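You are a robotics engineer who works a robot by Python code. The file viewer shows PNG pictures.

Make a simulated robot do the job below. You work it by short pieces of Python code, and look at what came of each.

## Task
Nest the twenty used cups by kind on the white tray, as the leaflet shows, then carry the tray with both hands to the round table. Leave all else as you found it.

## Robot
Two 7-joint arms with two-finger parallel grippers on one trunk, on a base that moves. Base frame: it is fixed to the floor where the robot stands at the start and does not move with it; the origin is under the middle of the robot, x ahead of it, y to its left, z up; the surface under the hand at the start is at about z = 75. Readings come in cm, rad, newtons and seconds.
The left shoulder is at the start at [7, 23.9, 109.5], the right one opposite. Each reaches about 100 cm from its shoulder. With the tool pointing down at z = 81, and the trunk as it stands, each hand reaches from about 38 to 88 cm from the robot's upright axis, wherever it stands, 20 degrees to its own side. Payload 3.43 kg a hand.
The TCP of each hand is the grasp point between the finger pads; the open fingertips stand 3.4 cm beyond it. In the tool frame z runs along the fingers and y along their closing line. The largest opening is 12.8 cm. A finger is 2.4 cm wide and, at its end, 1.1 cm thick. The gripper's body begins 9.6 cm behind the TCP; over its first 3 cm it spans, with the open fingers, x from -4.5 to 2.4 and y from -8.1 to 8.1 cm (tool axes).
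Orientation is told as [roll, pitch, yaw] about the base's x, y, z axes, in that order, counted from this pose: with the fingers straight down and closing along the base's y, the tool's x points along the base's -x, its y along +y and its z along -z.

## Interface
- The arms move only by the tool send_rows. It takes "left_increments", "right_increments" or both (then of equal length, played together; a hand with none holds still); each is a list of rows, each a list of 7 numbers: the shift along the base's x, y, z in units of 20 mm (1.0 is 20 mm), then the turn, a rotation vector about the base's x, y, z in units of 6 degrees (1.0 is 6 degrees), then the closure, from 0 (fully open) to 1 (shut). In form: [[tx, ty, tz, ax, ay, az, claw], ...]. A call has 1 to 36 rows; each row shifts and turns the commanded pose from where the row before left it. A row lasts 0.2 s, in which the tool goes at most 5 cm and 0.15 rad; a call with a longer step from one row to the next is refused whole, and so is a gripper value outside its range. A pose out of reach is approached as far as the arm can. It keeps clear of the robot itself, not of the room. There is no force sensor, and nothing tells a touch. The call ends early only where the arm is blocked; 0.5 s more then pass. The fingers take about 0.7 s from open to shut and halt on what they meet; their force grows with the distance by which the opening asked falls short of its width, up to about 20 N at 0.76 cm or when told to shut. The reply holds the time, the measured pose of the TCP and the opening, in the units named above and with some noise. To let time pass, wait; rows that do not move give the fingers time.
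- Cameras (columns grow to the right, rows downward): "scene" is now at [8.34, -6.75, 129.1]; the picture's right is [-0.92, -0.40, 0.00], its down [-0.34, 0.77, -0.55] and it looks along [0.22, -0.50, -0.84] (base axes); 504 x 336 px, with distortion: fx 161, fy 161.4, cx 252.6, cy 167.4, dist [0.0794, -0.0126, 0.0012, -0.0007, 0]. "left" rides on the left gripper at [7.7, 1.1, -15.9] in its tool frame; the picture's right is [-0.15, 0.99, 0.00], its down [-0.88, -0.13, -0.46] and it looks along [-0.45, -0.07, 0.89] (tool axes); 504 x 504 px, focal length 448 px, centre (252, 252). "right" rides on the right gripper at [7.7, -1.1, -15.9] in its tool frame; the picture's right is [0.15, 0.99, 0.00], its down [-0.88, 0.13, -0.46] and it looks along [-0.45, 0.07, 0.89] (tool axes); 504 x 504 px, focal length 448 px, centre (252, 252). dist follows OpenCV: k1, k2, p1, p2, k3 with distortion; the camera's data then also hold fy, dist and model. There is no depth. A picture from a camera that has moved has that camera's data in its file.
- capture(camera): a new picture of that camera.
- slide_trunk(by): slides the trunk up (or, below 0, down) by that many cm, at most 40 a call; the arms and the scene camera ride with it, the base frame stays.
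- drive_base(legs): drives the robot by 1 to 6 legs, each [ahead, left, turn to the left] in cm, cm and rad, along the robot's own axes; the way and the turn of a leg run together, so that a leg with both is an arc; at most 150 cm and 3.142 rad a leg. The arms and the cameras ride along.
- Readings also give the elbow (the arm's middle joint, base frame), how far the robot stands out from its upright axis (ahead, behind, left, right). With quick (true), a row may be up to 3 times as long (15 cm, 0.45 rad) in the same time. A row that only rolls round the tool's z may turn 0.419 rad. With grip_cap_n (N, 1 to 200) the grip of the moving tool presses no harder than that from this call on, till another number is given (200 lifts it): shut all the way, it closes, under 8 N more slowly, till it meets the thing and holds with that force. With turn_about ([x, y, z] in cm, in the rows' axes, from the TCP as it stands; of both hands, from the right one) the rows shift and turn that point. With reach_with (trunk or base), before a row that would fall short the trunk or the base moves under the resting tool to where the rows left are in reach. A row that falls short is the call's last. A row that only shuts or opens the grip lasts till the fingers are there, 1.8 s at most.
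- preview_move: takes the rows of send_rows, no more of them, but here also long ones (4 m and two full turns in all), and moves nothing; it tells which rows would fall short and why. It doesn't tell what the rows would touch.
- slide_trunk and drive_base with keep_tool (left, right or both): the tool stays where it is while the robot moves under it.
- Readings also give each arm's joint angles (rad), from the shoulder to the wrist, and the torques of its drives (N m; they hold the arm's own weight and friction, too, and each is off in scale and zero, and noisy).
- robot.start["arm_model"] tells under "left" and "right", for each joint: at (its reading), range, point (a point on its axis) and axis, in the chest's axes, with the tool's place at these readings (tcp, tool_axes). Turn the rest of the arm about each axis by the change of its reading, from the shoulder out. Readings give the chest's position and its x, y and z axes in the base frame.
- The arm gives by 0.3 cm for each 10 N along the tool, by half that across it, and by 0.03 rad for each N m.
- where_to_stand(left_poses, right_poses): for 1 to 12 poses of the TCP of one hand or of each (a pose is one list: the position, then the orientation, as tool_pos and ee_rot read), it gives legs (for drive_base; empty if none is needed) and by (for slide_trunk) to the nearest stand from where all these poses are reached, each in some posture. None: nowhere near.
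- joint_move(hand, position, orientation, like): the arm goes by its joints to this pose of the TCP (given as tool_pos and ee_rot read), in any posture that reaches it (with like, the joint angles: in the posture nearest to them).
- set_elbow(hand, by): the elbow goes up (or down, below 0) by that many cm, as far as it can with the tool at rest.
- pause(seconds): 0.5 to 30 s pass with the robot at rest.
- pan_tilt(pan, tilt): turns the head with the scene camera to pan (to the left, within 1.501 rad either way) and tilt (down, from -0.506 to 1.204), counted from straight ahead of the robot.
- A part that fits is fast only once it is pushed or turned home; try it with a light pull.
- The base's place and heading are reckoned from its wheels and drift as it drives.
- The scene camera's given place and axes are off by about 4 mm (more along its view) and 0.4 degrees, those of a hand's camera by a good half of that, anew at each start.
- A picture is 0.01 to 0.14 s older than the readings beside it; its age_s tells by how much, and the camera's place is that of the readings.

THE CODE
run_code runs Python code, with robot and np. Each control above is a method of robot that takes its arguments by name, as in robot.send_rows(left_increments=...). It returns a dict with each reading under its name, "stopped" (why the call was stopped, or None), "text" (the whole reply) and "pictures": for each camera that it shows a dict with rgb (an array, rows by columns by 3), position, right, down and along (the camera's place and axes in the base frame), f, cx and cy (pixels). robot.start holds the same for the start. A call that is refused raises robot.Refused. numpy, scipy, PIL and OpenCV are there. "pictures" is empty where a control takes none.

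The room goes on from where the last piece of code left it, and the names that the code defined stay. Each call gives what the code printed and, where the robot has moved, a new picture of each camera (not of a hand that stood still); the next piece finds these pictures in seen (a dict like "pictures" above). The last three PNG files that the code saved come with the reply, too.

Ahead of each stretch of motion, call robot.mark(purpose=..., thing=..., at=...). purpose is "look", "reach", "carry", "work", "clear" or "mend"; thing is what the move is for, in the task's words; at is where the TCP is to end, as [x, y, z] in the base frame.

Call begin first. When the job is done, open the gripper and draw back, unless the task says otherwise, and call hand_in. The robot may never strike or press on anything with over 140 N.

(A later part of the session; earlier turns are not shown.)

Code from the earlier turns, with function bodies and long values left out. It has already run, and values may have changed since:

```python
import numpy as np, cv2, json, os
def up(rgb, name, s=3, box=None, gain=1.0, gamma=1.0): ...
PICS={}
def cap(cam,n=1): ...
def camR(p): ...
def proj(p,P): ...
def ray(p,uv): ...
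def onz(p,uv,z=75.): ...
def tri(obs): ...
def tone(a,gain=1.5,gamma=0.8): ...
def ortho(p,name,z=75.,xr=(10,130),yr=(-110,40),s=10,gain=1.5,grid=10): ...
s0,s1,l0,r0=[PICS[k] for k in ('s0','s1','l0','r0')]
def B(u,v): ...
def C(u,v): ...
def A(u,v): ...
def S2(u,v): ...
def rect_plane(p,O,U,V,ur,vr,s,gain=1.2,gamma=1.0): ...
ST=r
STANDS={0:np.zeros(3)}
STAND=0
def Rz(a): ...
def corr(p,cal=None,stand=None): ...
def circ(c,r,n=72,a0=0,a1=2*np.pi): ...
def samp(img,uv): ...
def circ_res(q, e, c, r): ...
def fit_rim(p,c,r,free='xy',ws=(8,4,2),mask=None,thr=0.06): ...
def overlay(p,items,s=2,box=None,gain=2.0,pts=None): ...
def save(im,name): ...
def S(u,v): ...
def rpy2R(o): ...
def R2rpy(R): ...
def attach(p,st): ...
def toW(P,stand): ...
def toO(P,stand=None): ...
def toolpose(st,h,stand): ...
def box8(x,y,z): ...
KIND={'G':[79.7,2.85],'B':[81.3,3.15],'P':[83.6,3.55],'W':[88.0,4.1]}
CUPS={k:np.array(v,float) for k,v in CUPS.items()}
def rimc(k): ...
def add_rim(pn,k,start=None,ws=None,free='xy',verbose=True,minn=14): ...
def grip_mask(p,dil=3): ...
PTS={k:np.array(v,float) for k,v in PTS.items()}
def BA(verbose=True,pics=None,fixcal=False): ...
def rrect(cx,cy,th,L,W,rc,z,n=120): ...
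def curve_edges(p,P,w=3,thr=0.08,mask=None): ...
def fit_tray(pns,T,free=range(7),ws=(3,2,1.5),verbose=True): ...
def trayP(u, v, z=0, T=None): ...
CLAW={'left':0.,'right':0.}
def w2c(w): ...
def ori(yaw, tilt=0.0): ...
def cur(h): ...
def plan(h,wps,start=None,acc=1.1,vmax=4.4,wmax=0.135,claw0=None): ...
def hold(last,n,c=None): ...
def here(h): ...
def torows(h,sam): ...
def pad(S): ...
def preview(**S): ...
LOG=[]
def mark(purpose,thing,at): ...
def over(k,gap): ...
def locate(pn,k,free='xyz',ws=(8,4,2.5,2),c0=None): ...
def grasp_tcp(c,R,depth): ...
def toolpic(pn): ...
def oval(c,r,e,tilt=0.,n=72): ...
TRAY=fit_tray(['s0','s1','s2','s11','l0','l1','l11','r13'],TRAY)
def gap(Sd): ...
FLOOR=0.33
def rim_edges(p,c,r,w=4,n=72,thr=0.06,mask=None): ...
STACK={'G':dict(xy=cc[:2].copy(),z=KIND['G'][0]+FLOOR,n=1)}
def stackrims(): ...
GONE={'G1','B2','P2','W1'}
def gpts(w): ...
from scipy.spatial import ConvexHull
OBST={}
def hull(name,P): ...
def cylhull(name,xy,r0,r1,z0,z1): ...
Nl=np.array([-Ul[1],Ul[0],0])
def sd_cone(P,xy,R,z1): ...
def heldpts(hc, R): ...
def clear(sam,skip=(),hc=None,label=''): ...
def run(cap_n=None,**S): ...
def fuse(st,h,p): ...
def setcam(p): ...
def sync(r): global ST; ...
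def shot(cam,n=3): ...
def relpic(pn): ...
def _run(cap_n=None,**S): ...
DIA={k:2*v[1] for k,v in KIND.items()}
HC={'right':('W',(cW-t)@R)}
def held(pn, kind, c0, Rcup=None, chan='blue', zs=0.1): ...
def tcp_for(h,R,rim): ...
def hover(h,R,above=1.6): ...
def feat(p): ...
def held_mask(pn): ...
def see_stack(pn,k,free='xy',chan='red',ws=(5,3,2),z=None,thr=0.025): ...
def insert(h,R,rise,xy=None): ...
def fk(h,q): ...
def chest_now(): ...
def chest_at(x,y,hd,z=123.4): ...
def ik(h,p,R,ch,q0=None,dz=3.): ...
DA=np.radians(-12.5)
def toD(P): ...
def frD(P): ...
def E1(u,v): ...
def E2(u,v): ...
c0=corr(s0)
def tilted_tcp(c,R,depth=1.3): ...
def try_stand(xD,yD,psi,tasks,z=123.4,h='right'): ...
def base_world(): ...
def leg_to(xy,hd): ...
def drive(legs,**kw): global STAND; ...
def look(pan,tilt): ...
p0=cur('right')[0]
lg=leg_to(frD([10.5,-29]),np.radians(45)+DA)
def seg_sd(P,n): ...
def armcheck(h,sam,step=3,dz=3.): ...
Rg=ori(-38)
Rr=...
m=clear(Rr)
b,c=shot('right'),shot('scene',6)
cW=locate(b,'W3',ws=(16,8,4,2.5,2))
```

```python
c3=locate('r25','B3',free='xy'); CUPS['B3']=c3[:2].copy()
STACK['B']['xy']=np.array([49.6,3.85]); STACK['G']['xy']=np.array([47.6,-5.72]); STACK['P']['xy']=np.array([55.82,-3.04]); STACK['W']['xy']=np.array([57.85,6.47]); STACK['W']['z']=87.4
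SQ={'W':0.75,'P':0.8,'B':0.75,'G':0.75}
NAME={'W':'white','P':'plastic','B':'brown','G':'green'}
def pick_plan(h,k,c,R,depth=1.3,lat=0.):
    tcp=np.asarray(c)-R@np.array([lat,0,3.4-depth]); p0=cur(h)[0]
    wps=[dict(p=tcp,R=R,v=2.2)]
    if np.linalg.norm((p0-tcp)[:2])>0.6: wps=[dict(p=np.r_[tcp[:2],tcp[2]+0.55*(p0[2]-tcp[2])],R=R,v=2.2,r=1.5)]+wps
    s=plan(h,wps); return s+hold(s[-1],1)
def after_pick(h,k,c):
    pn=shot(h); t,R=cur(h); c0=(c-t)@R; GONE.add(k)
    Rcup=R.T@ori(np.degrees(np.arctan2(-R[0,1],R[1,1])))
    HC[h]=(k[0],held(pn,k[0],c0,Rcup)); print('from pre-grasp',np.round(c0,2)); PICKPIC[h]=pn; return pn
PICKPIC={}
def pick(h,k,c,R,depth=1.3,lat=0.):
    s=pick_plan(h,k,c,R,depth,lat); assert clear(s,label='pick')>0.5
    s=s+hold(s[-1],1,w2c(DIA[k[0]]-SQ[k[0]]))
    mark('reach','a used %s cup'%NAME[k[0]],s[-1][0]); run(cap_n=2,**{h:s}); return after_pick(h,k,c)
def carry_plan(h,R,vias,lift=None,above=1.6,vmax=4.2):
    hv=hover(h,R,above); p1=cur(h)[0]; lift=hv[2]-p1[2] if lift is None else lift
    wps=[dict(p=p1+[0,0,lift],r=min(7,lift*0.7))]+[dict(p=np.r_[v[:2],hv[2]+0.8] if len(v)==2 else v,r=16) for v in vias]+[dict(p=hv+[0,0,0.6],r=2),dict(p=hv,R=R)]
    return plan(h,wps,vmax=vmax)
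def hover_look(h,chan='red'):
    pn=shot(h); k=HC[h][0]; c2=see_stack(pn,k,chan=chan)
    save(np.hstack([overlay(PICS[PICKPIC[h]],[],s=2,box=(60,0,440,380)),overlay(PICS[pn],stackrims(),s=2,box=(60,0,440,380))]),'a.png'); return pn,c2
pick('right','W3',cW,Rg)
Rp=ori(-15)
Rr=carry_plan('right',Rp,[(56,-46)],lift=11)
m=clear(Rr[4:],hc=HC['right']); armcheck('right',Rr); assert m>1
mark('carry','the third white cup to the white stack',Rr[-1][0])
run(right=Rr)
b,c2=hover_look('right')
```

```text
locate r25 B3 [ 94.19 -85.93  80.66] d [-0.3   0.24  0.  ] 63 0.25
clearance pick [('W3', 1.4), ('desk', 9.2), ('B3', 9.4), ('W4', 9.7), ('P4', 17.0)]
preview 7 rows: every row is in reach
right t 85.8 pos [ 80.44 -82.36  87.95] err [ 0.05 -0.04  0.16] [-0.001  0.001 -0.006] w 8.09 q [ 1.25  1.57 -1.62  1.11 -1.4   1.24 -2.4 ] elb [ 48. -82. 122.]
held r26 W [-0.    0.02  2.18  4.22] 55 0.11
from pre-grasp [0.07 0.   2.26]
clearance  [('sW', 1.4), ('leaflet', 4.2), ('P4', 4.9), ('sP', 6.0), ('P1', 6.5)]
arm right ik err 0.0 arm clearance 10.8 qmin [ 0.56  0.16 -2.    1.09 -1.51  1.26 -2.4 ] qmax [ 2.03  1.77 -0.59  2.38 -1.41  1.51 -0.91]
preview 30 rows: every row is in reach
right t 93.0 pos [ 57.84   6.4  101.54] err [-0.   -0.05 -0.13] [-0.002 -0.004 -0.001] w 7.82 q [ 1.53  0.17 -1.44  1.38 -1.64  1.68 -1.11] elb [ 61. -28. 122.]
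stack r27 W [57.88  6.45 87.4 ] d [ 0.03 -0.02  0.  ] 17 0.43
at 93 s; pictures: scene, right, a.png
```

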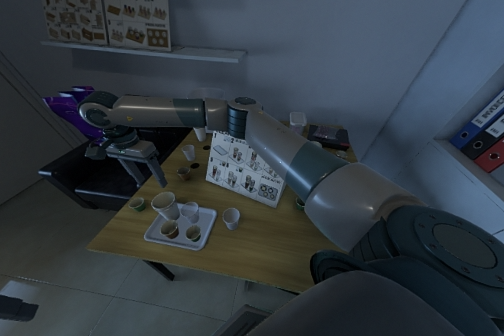

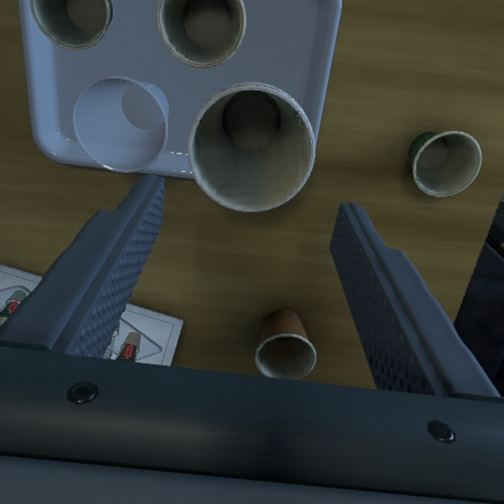

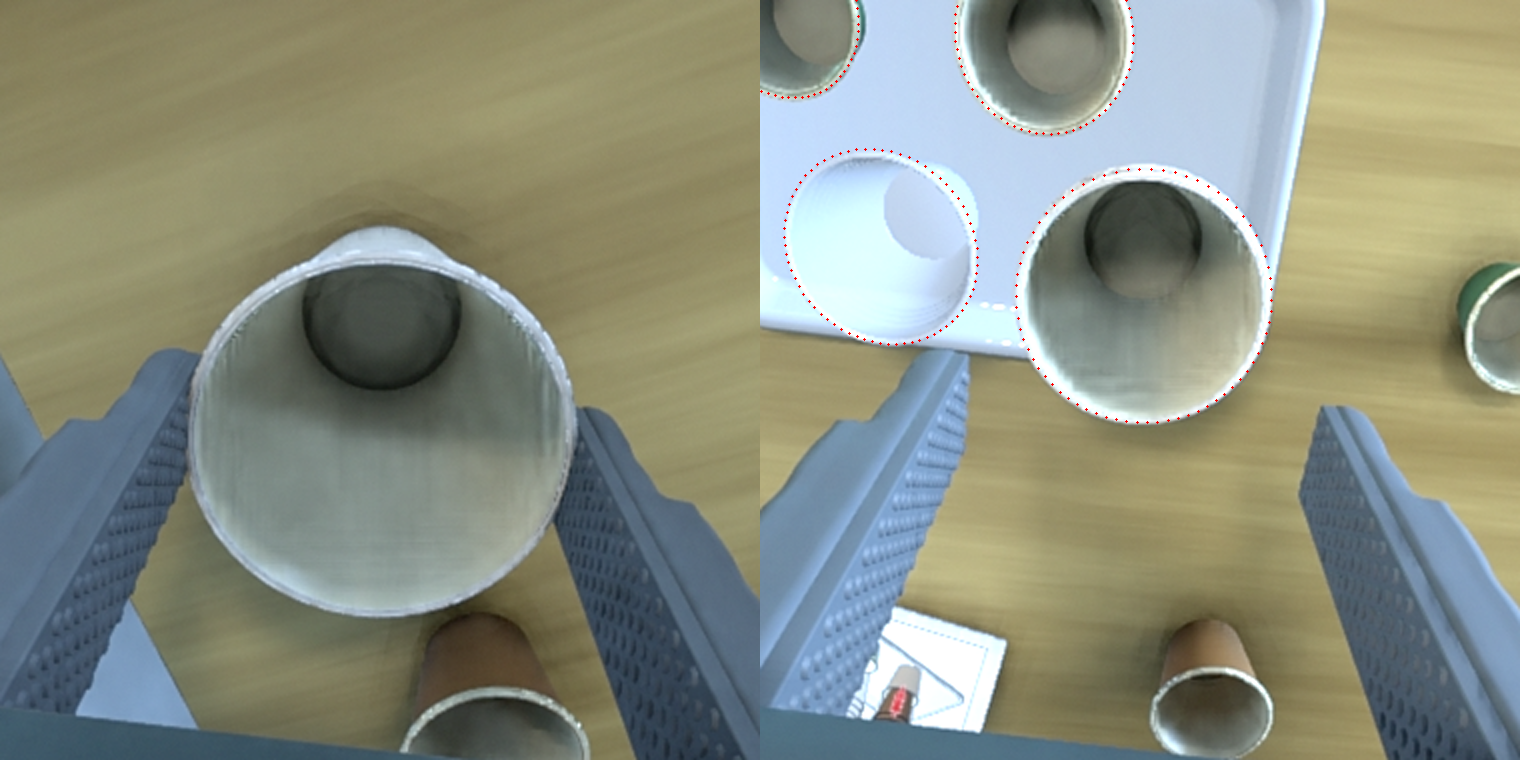

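```python
c=shot('scene',10); a=shot('left')
save(overlay(PICS[c],[circ(*rimc(k),n=24) for k in CUPS if k not in GONE or k=='W3'],s=4,box=(60,90,440,336),gain=1.8),'a.png')
print(LOG[-2]); print(LOG[-1])
```

```text
time_s: 85.8
left_tool_pos: [23.34, 20.7, 100.2]
left_ee_rot: [-0.002, -0.002, 0.33]
left_width: 8.26
left_joint angles: [1.325, 1.154, -1.25, 2.311, 1.56, -1.703, 0.904]
left_joint torques: [17.4, 4.3, 7.59, -0.49, -0.12, -0.14, -0.01]
left_elbow: [-6.73, 36.06, 119.63]
right_tool_pos: [80.42, -82.4, 87.88]
right_ee_rot: [-0.002, 0.0, -0.669]
right_width: 8.09
right_joint angles: [1.25, 1.574, -1.621, 1.112, -1.4, 1.237, -2.398]
right_joint torques: [7.83, 8.8, 8.84, -3.01, 0.07, 0.38, 0.08]
right_elbow: [48.17, -81.73, 122.07]
right joints allow a turn about the tool's z of: [5.411, -0.524]
trunk travel left (down, up): [-71.3, 22.7]
robot x, y, heading: [3.77, -30.66, 0.566]
stands out: [49.2, 29.9, 69.2, 90.2]
chest position: [4.07, -30.54, 123.19]
chest axes: [[0.8436, 0.5369, -0.0025], [-0.5369, 0.8436, 0.0011], [0.0027, 0.0004, 1.0]]
head pan, tilt: [-0.6, 0.75]
time_s: 93.0
left_tool_pos: [23.25, 20.7, 100.11]
left_ee_rot: [-0.004, -0.002, 0.33]
left_width: 8.26
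left_joint angles: [1.33, 1.155, -1.246, 2.318, 1.566, -1.709, 0.911]
left_joint torques: [16.71, 4.28, 7.47, -0.8, -0.14, -0.12, -0.07]
left_elbow: [-6.73, 36.06, 119.63]
right_tool_pos: [57.85, 6.38, 101.57]
right_ee_rot: [0.0, -0.006, -0.264]
right_width: 7.82
right_joint angles: [1.534, 0.169, -1.443, 1.377, -1.637, 1.682, -1.112]
right_joint torques: [28.91, 0.02, 10.15, -0.24, 0.1, 0.28, 0.06]
right_elbow: [60.69, -27.53, 122.1]
right joints allow a turn about the tool's z of: [4.189, -1.745]
trunk travel left (down, up): [-71.3, 22.7]
robot x, y, heading: [3.77, -30.66, 0.566]
stands out: [71.8, 29.9, 69.5, 35.1]
chest position: [4.03, -30.17, 123.04]
chest axes: [[0.8436, 0.537, -0.0041], [-0.537, 0.8436, -0.0014], [0.0027, 0.0034, 1.0]]
head pan, tilt: [-0.6, 0.75]
at 93 s; pictures: a.png
```

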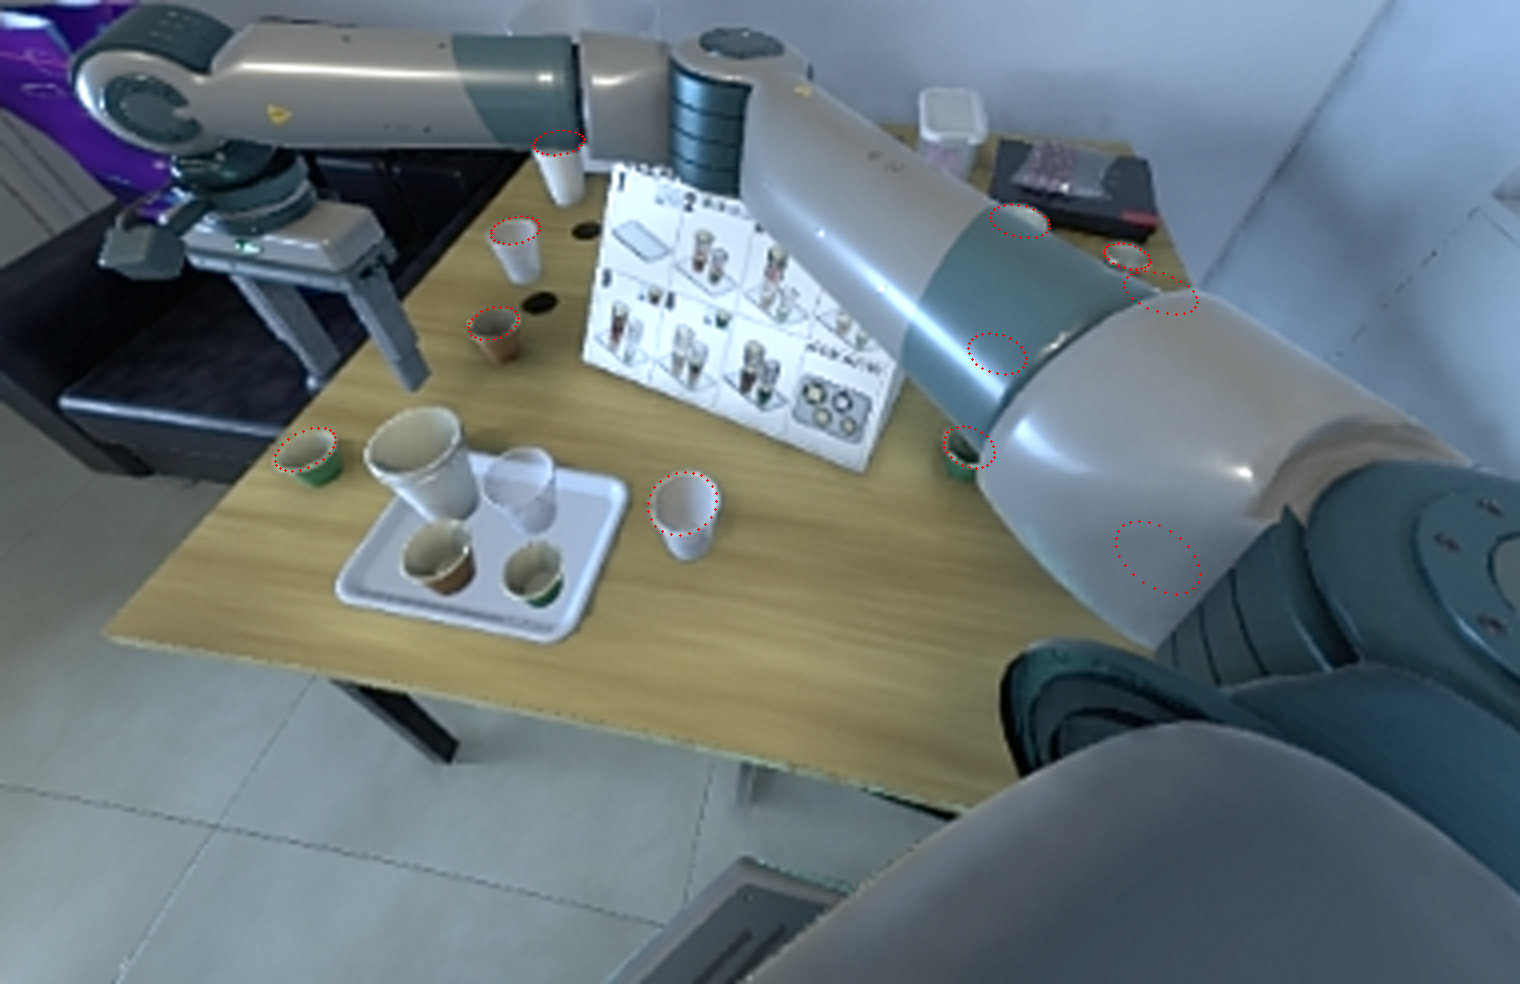

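```python
HC['right']=None; GONE.discard('W3')
Rg=ori(-38)
Rr=plan('right',[dict(p=[55,-45,101],r=16,R=ori(-25)),dict(p=over('W3',4.5)+[-3,4,4],r=5),dict(p=over('W3',4.5),R=Rg,c=w2c(10.6))])
m=clear(Rr); assert m>2
mark('mend','the third white cup, which the grip did not hold',Rr[-1][0])
run(right=Rr)
b,c=shot('right'),shot('scene',6)
save(overlay(PICS[b],[circ(*rimc(k)) for k in CUPS if k not in GONE],s=2),'a.png')
save(overlay(PICS[c],[circ(*rimc(k),n=24) for k in CUPS if k not in GONE],s=5,box=(120,90,420,300),gain=1.8),'b.png')
```

```text
clearance  [('W3', 4.5), ('leaflet', 4.8), ('sW', 10.5), ('W4', 11.3), ('P4', 12.0)]
preview 26 rows: every row is in reach
right t 100.0 pos [ 80.38 -82.22  93.71] err [-0.01  0.11  0.11] [-0.     0.002  0.005] w 10.57 q [ 1.23  1.61 -1.43  1.16 -1.48  1.4  -2.38] elb [ 47. -82. 123.]
at 100 s; pictures: scene, right, a.png, b.png
```

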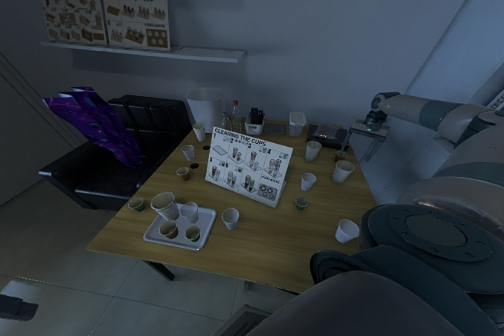

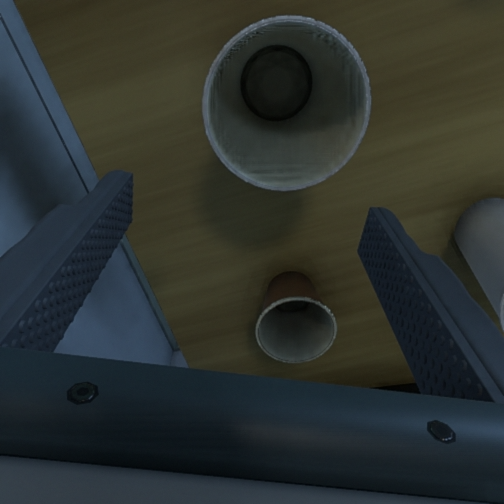

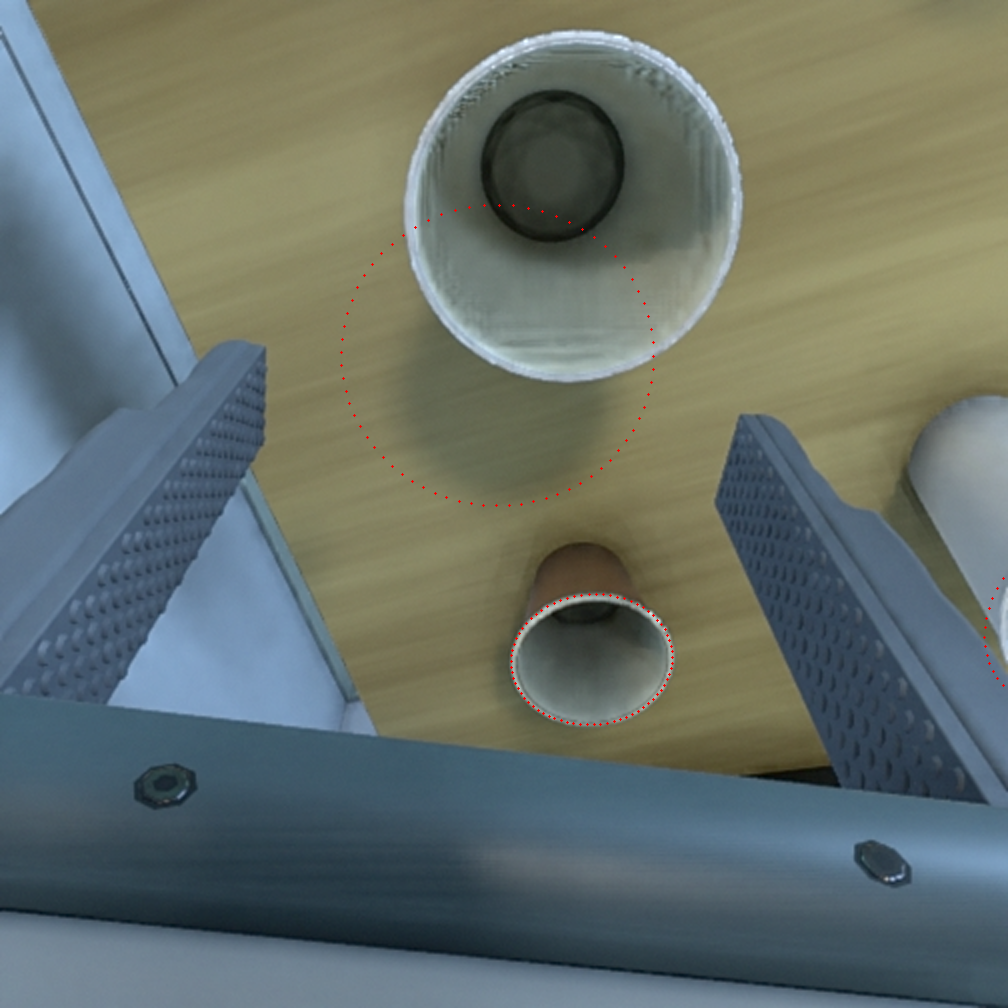

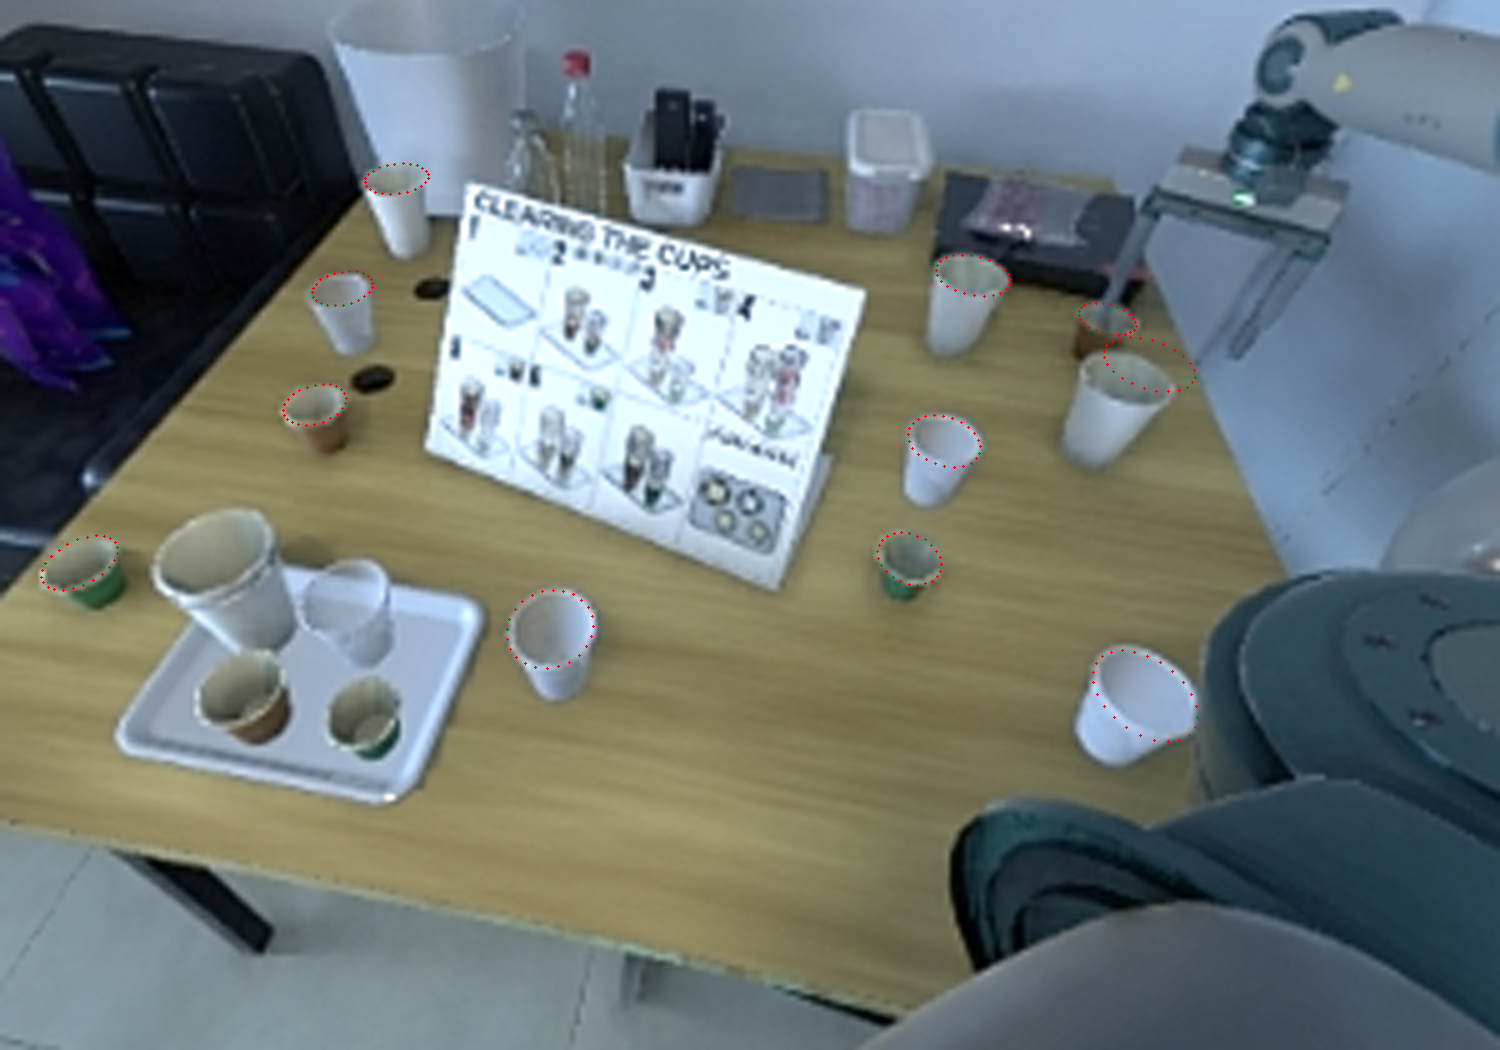

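```python
CUPS['W3']=onz(corr(PICS[b]),np.array([287,103.]),KIND['W'][0])[:2]
cW=locate(b,'W3',ws=(16,8,4,2.5,2)); CUPS['W3']=cW[:2].copy()
SQ={'W':1.15,'P':0.9,'B':0.9,'G':0.9}; CAPN=3
def pick_plan(h,k,c,R,depth=1.7,lat=0.):
    tcp=np.asarray(c)-R@np.array([lat,0,3.4-depth]); p0=cur(h)[0]; cl=max(CLAW[h],w2c(DIA[k[0]]+1.3))
    wps=[dict(p=tcp,R=R,v=2.2,c=cl)]
    if np.linalg.norm((p0-tcp)[:2])>0.6: wps=[dict(p=np.r_[tcp[:2],tcp[2]+max(0.55*(p0[2]-tcp[2]),depth+1.5)],R=R,v=2.2,r=1.5)]+wps
    s=plan(h,wps); return s+hold(s[-1],1)
def pick(h,k,c,R,depth=1.7,lat=0.):
    s=pick_plan(h,k,c,R,depth,lat); assert clear(s,label='pick')>0.35
    s=s+hold(s[-1],3,w2c(DIA[k[0]]-SQ[k[0]]))
    run(cap_n=CAPN,**{h:s}); return after_pick(h,k,c)
mark('mend','the third white cup, gripped anew',cW+[0,0,1.7])
pn=pick('right','W3',cW,Rg)
save(np.hstack([overlay(PICS[n],[],s=2,box=(60,0,440,380)) for n in('r21',pn)]),'a.png')
```

```text
locate r28 W3 [ 77.96 -78.75  85.7 ] d [ 0.31 -0.2   0.01] 72 0.19
clearance pick [('W3', 0.7), ('desk', 8.8), ('W4', 10.7), ('P4', 12.9), ('B3', 13.0)]
preview 10 rows: every row is in reach
right t 104.4 pos [ 77.9  -78.89  87.32] err [-0.05 -0.14 -0.09] [-0.002 -0.003 -0.002] w 7.67 q [ 1.12  1.63 -1.52  1.32 -1.44  1.19 -2.25] elb [ 46. -83. 123.]
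held r29 W [-0.03  0.03  1.58  4.04] 53 0.11
from pre-grasp [0.05 0.14 1.61]
at 104 s; pictures: scene, right, a.png
```

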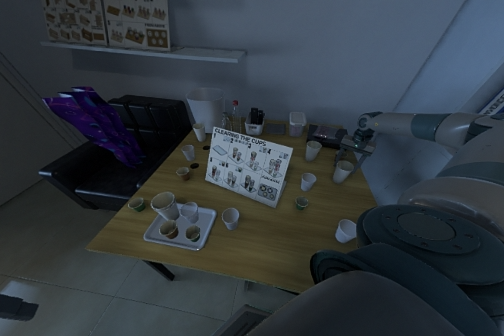

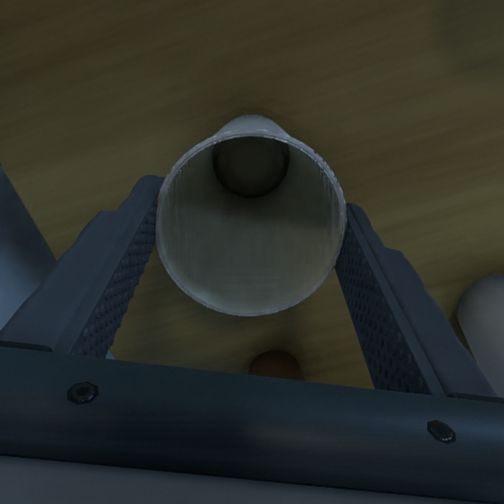

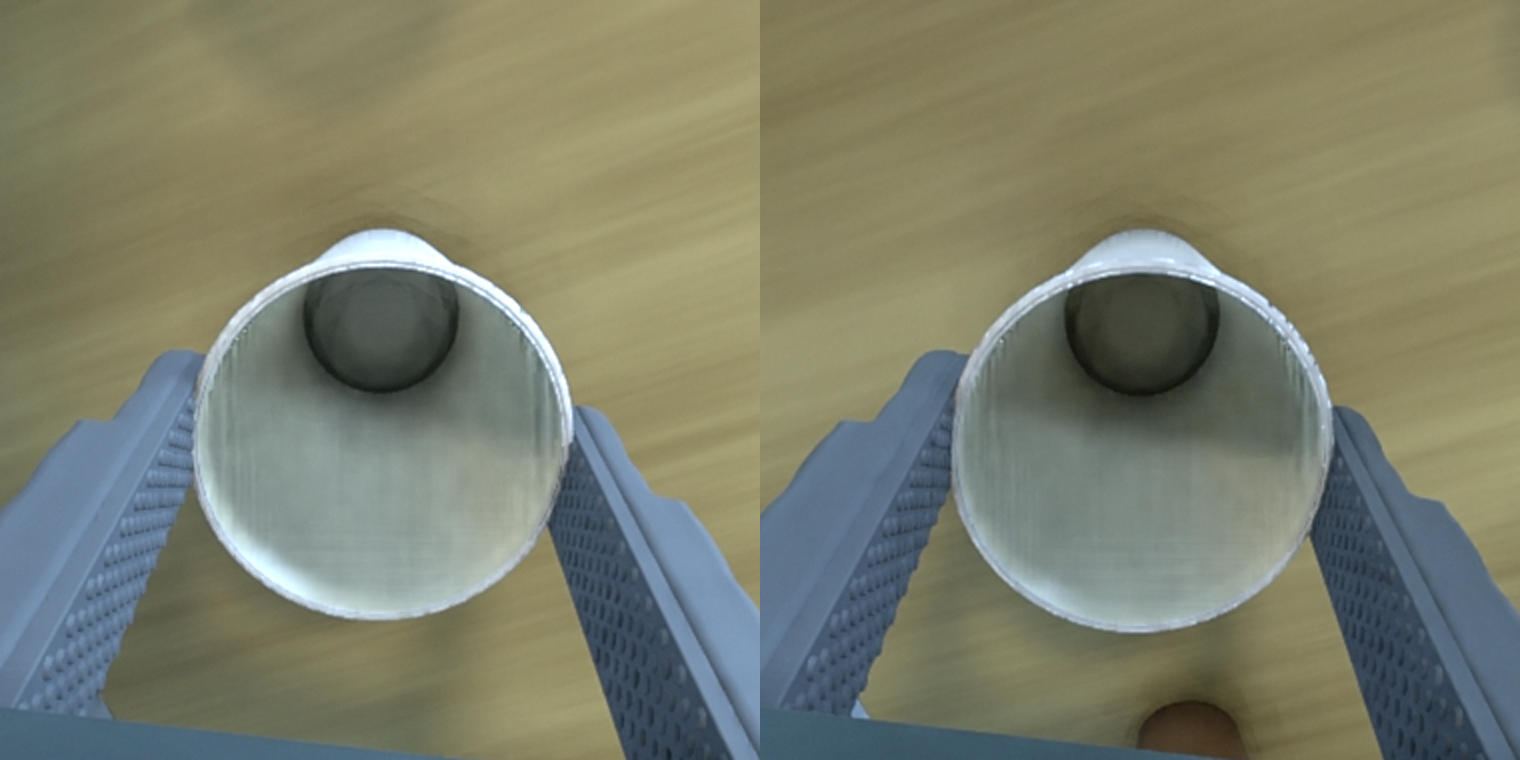

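```python
p0=cur('right')[0]
Rr=plan('right',[dict(p=p0+[0,0,2.0],v=1.2)]); Rr=Rr+hold(Rr[-1],2)
mark('carry','the third white cup to the white stack',Rr[-1][0])
run(right=Rr)
b=shot('right'); held(b,'W',HC['right'][1],zs=1.0); held('r29','W',HC['right'][1],zs=1.0)
save(np.hstack([overlay(PICS[n],[],s=2,box=(60,0,440,380)) for n in('r29',b)]),'a.png')
```

```text
preview 5 rows: every row is in reach
right t 105.5 pos [ 78.02 -78.72  89.19] err [ 0.12  0.17 -0.13] [-0.     0.003  0.   ] w 7.51 q [ 1.14  1.64 -1.48  1.33 -1.46  1.25 -2.24] elb [ 46. -83. 123.]
held r30 W [-0.03  0.03  1.58  3.96] 53 0.1
held r29 W [-0.04  0.03  1.6   4.05] 53 0.1
at 106 s; pictures: scene, right, a.png
```

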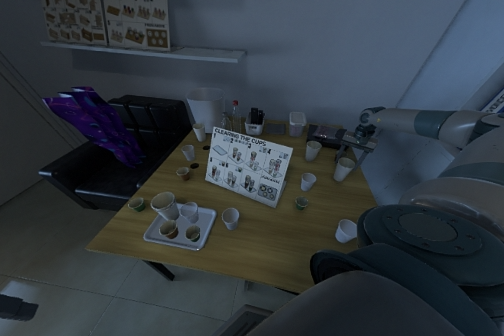

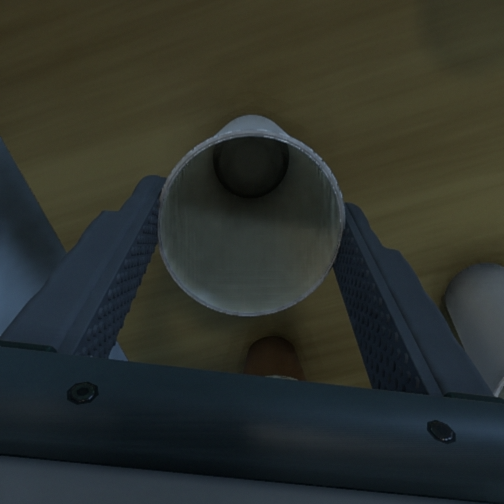

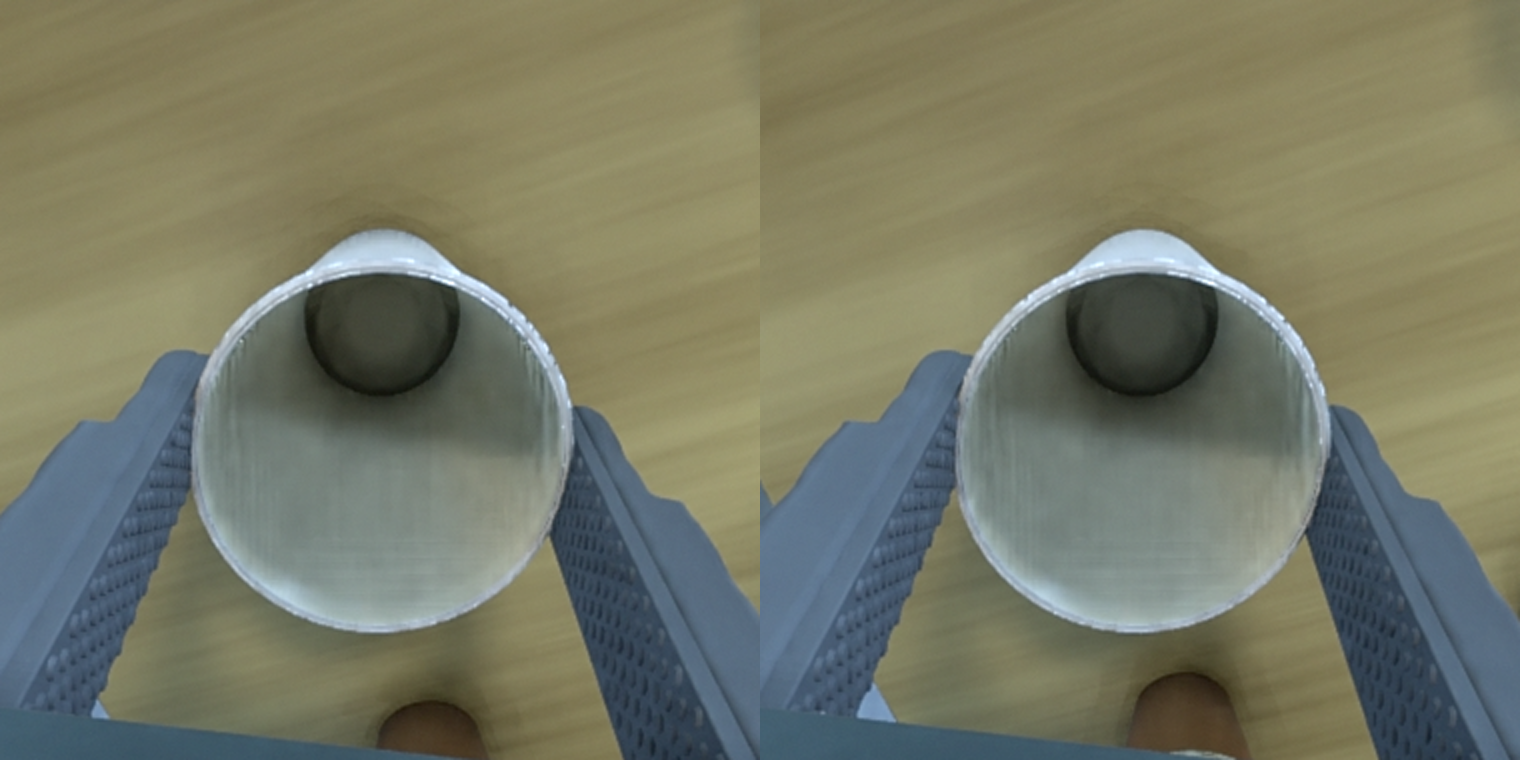

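```python
Rp=ori(-15)
Rr=carry_plan('right',Rp,[(56,-46)],lift=9,vmax=3.9)
m=clear(Rr[4:],hc=HC['right']); assert m>1
mark('carry','the third white cup to the white stack',Rr[-1][0])
run(right=Rr)
b,c2=hover_look('right')
```

```text
clearance  [('sW', 1.5), ('leaflet', 3.8), ('P4', 4.5), ('sP', 6.0), ('P1', 6.5)]
preview 30 rows: every row is in reach
right t 112.1 pos [ 57.79   6.58 101.23] err [-0.02  0.13  0.16] [-0.001  0.001  0.001] w 7.49 q [ 1.5   0.16 -1.4   1.37 -1.67  1.71 -1.12] elb [ 61. -27. 121.]
stack r31 W [57.68  6.5  87.4 ] d [-0.17  0.03  0.  ] 20 0.37
at 112 s; pictures: scene, right, a.png
```

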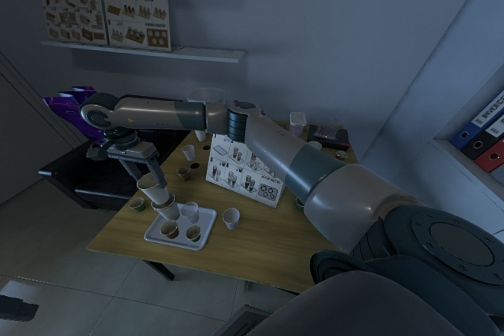

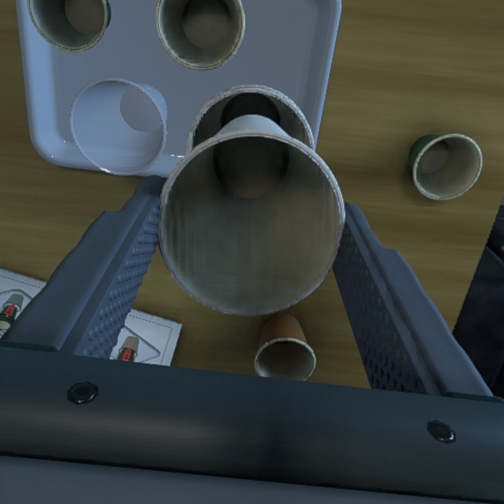

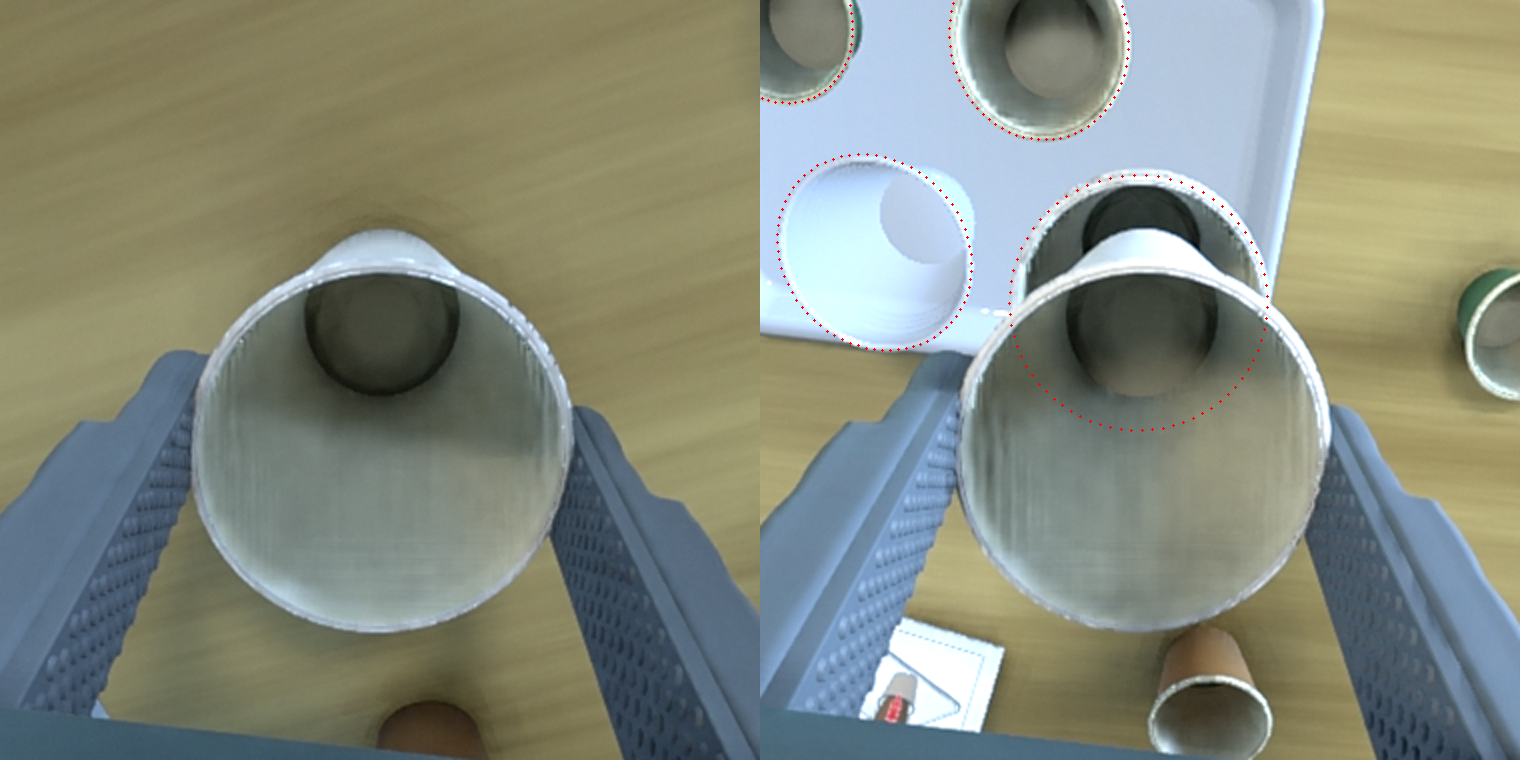

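```python
def tipdrop(h,R):
    tips=np.array([[1.2,0,3.4],[-1.2,0,3.4]]); return -min(((tips-HC[h][1])@R.T)[:,2])
PITCH={'W':1.25,'P':1.0,'B':1.0,'G':1.0}
def nest_plan(h,R,xy=None,gapz=0.42):
    k=HC[h][0]; s=insert(h,R,tipdrop(h,R)+gapz,xy); return s+hold(s[-1],1)
def after_nest(h,chan='blue',ws=(10,5,2.5)):
    k=HC[h][0]; HC[h]=None; pn=shot(h); s=STACK[k]
    c2=see_stack(pn,k,free='xyz',chan=chan,z=s['z']+PITCH[k],ws=ws); print('rise',round(c2[2]-s['z'],2))
    im=overlay(PICS[pn],stackrims()+[circ(c2,KIND[k][1])],s=2,box=(60,0,440,380))
    s['z']+=PITCH[k]; s['n']+=1; return pn,c2,im
def nest(h,R,xy=None,gapz=0.42,**kw):
    k=HC[h][0]; s=nest_plan(h,R,xy,gapz); s=s+hold(s[-1],1,w2c(DIA[k]+1.2))
    assert clear(s,skip=('s'+k,),hc=HC[h],label='nest')>0.25
    mark('carry','a %s cup into its stack'%NAME[k],s[-1][0]); run(**{h:s}); return after_nest(h,**kw)
pn,c2,im=nest('right',Rp,xy=STACK['W']['xy']+[-0.03,0.02])
c=shot('scene',6)
save(np.hstack([im,overlay(PICS[c],[],s=10,box=(135,175,211,251),gain=1.8)]),'a.png')
```

```text
clearance nest [('sB', 2.8), ('sP', 3.1), ('desk', 3.9), ('sG', 10.3), ('G2', 11.6)]
preview 10 rows: every row is in reach
right t 115.1 pos [57.7   6.25 91.3 ] err [-0.08 -0.22  0.08] [ 0.003 -0.004  0.001] w 9.81 q [ 1.38  0.17 -1.48  1.36 -1.78  1.58 -1.13] elb [ 60. -28. 115.]
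stack r32 W [57.61  6.06 89.04] d [-0.24 -0.41  0.39] 52 0.26
rise 1.64
at 115 s; pictures: scene, right, a.png
```

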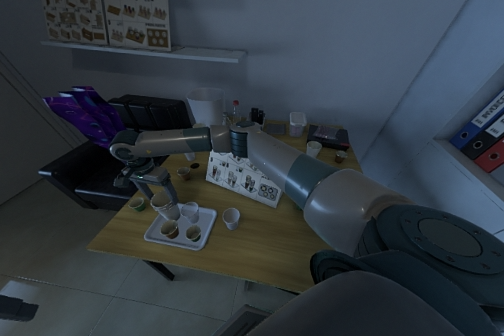

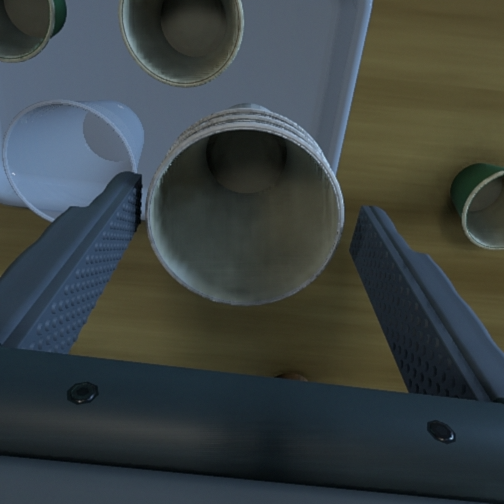

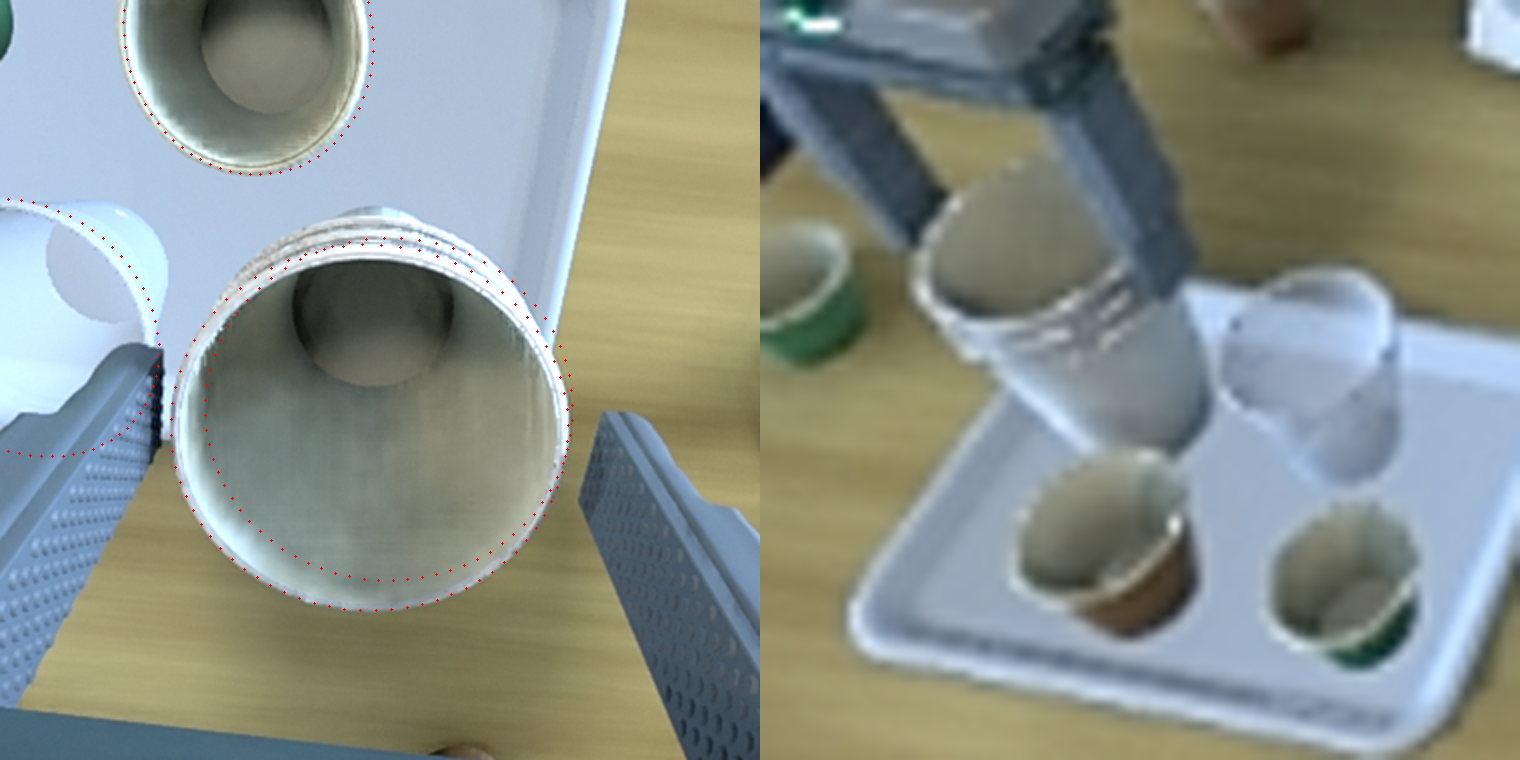

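```python
PITCH['W']=1.45; STACK['W'].update(z=88.98,xy=np.array([57.66,6.14]))
p0=cur('right')[0]
Rr=plan('right',[dict(p=p0+[0,0,7],r=4,c=CLAW['right']),dict(p=[62,-36,108],r=14,R=ori(0,6)),dict(p=[86,-55,108.5],R=ori(14,20),c=w2c(10.8))])
m=clear(Rr,skip=('sW',)); armcheck('right',Rr); assert m>2
mark('reach','the fourth white cup',over('W4',4))
run(right=Rr)
b=shot('right',4)
save(overlay(PICS[b],[circ(*rimc(k)) for k in CUPS if k not in GONE],s=2,gain=2.3),'a.png')
```

```text
clearance  [('leaflet', 1.2), ('sP', 4.8), ('sB', 7.7), ('sG', 10.9), ('G2', 12.3)]
arm right ik err 0.0 arm clearance 4.1 qmin [ 1.47  0.17 -2.56  1.36 -1.66  1.26 -2.61] qmax [ 2.6   1.37 -1.61  2.19 -1.46  1.49 -1.11]
Traceback (most recent call last):
  File "code47", line 5, in <module>
    m=clear(Rr,skip=('sW',)); armcheck('right',Rr); assert m>2
                                                           ^^^
AssertionError
at 115 s; pictures: none, as the robot has not moved
```

```python
Rr=plan('right',[dict(p=p0+[0,0,7],r=4,c=CLAW['right']),dict(p=[60,-37,111],r=14,R=ori(0,6)),dict(p=[86,-56,110.5],R=ori(14,20),c=w2c(10.8))])
m=clear(Rr,skip=('sW',)); armcheck('right',Rr); assert m>3
mark('reach','the fourth white cup',over('W4',4))
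run(right=Rr)
b=shot('right',4)
save(overlay(PICS[b],[circ(*rimc(k)) for k in CUPS if k not in GONE],s=2,gain=2.3),'a.png')
```

```text
clearance  [('leaflet', 2.2), ('sP', 4.8), ('sB', 7.8), ('sG', 10.9), ('G2', 12.3)]
arm right ik err 0.0 arm clearance 4.6 qmin [ 1.47  0.17 -2.56  1.36 -1.66  1.31 -2.64] qmax [ 2.67  1.38 -1.61  2.23 -1.39  1.49 -1.1 ]
Traceback (most recent call last):
  File "code48", line 3, in <module>
    m=clear(Rr,skip=('sW',)); armcheck('right',Rr); assert m>3
                                                           ^^^
AssertionError
at 115 s; pictures: none, as the robot has not moved
```

```python
from scipy.spatial import cKDTree
TREE={}
def hull(name,P):
    P=np.array(P,float); H=ConvexHull(P); OBST[name]=H.equations
    if name=='desk': return
    pts=[]
    for s in H.simplices:
        a,b,c=P[s]; n=int(max(np.linalg.norm(a-b),np.linalg.norm(a-c),np.linalg.norm(b-c))/0.5)+1
        u,v=np.meshgrid(np.arange(n+1)/n,np.arange(n+1)/n); m=u+v<=1.0001; pts.append(a+u[m][:,None]*(b-a)+v[m][:,None]*(c-a))
    TREE[name]=cKDTree(np.vstack(pts))
def seg_sd(P,n):
    E=OBST[n]; d=(P@E[:,:3].T+E[:,3]).max(1)
    if n in TREE:
        m=(d>0.3)&(d<14)
        if m.any(): d[m]=TREE[n].query(P[m])[0]
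    return d
hull('leaflet',[PTS['BL'],PTS['BR'],PTS['TL']+[0,0,.3],PTS['TR']+[0,0,.5],PTS['BL']+16*Nl,PTS['BR']+16*Nl])
def clear(sam,skip=(),hc=None,label=''):
    best={}; dense=[]
    for a,b in zip(sam[:-1],sam[1:]): dense+=[a,((a[0]+b[0])/2,a[1],a[2])]
    for p,R,c in dense+[sam[-1]]:
        P=p+gpts(12.8*(1-c))@R.T
        if hc is not None: P=np.vstack([P,p+heldpts(hc,R)])
        for n in OBST:
            if n not in skip: best[n]=min(best.get(n,99),seg_sd(P,n).min())
        for k in CUPS:
            if k in GONE or k in skip: continue
            best[k]=min(best.get(k,99),sd_cone(P,CUPS[k],KIND[k[0]][1],KIND[k[0]][0]).min())
        for k,s in STACK.items():
            if 's'+k in skip: continue
            best['s'+k]=min(best.get('s'+k,99),sd_stack(P,k).min())
    print('clearance',label,[(k,round(float(v),1)) for k,v in sorted(best.items(),key=lambda t:t[1])[:5]]); return min(best.values())
def sd_stack(P,k):
    s=STACK[k]; z1=KIND[k][0]+FLOOR; R=KIND[k][1]
    rho=np.linalg.norm(P[:,:2]-s['xy'],axis=1); r=R*(0.62+0.38*np.clip((P[:,2]-75.2)/(z1-75.2),0,1))
    a=rho-r; b=P[:,2]-s['z']-0.15; return np.where((a>0)&(b>0),np.hypot(a,b),np.maximum(a,b))
m=clear(Rr,skip=('sW',)); armcheck('right',Rr); assert m>3
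mark('reach','the fourth white cup',over('W4',4))
run(right=Rr)
b=shot('right',4)
save(overlay(PICS[b],[circ(*rimc(k)) for k in CUPS if k not in GONE],s=2,gain=2.3),'a.png')
```

```text
clearance  [('sP', 4.8), ('leaflet', 5.3), ('sB', 7.8), ('sG', 10.9), ('G2', 12.3)]
arm right ik err 0.0 arm clearance 9.3 qmin [ 1.47  0.17 -2.56  1.36 -1.66  1.31 -2.64] qmax [ 2.67  1.38 -1.61  2.23 -1.39  1.49 -1.1 ]
preview 23 rows: every row is in reach
right t 121.2 pos [ 85.97 -56.05 110.47] err [-0.03 -0.05 -0.03] [-0.001  0.001  0.001] w 10.81 q [ 1.48  1.45 -1.22  1.65 -1.73  1.53 -2.64] elb [ 52. -78. 124.]
at 121 s; pictures: scene, right, a.png
```

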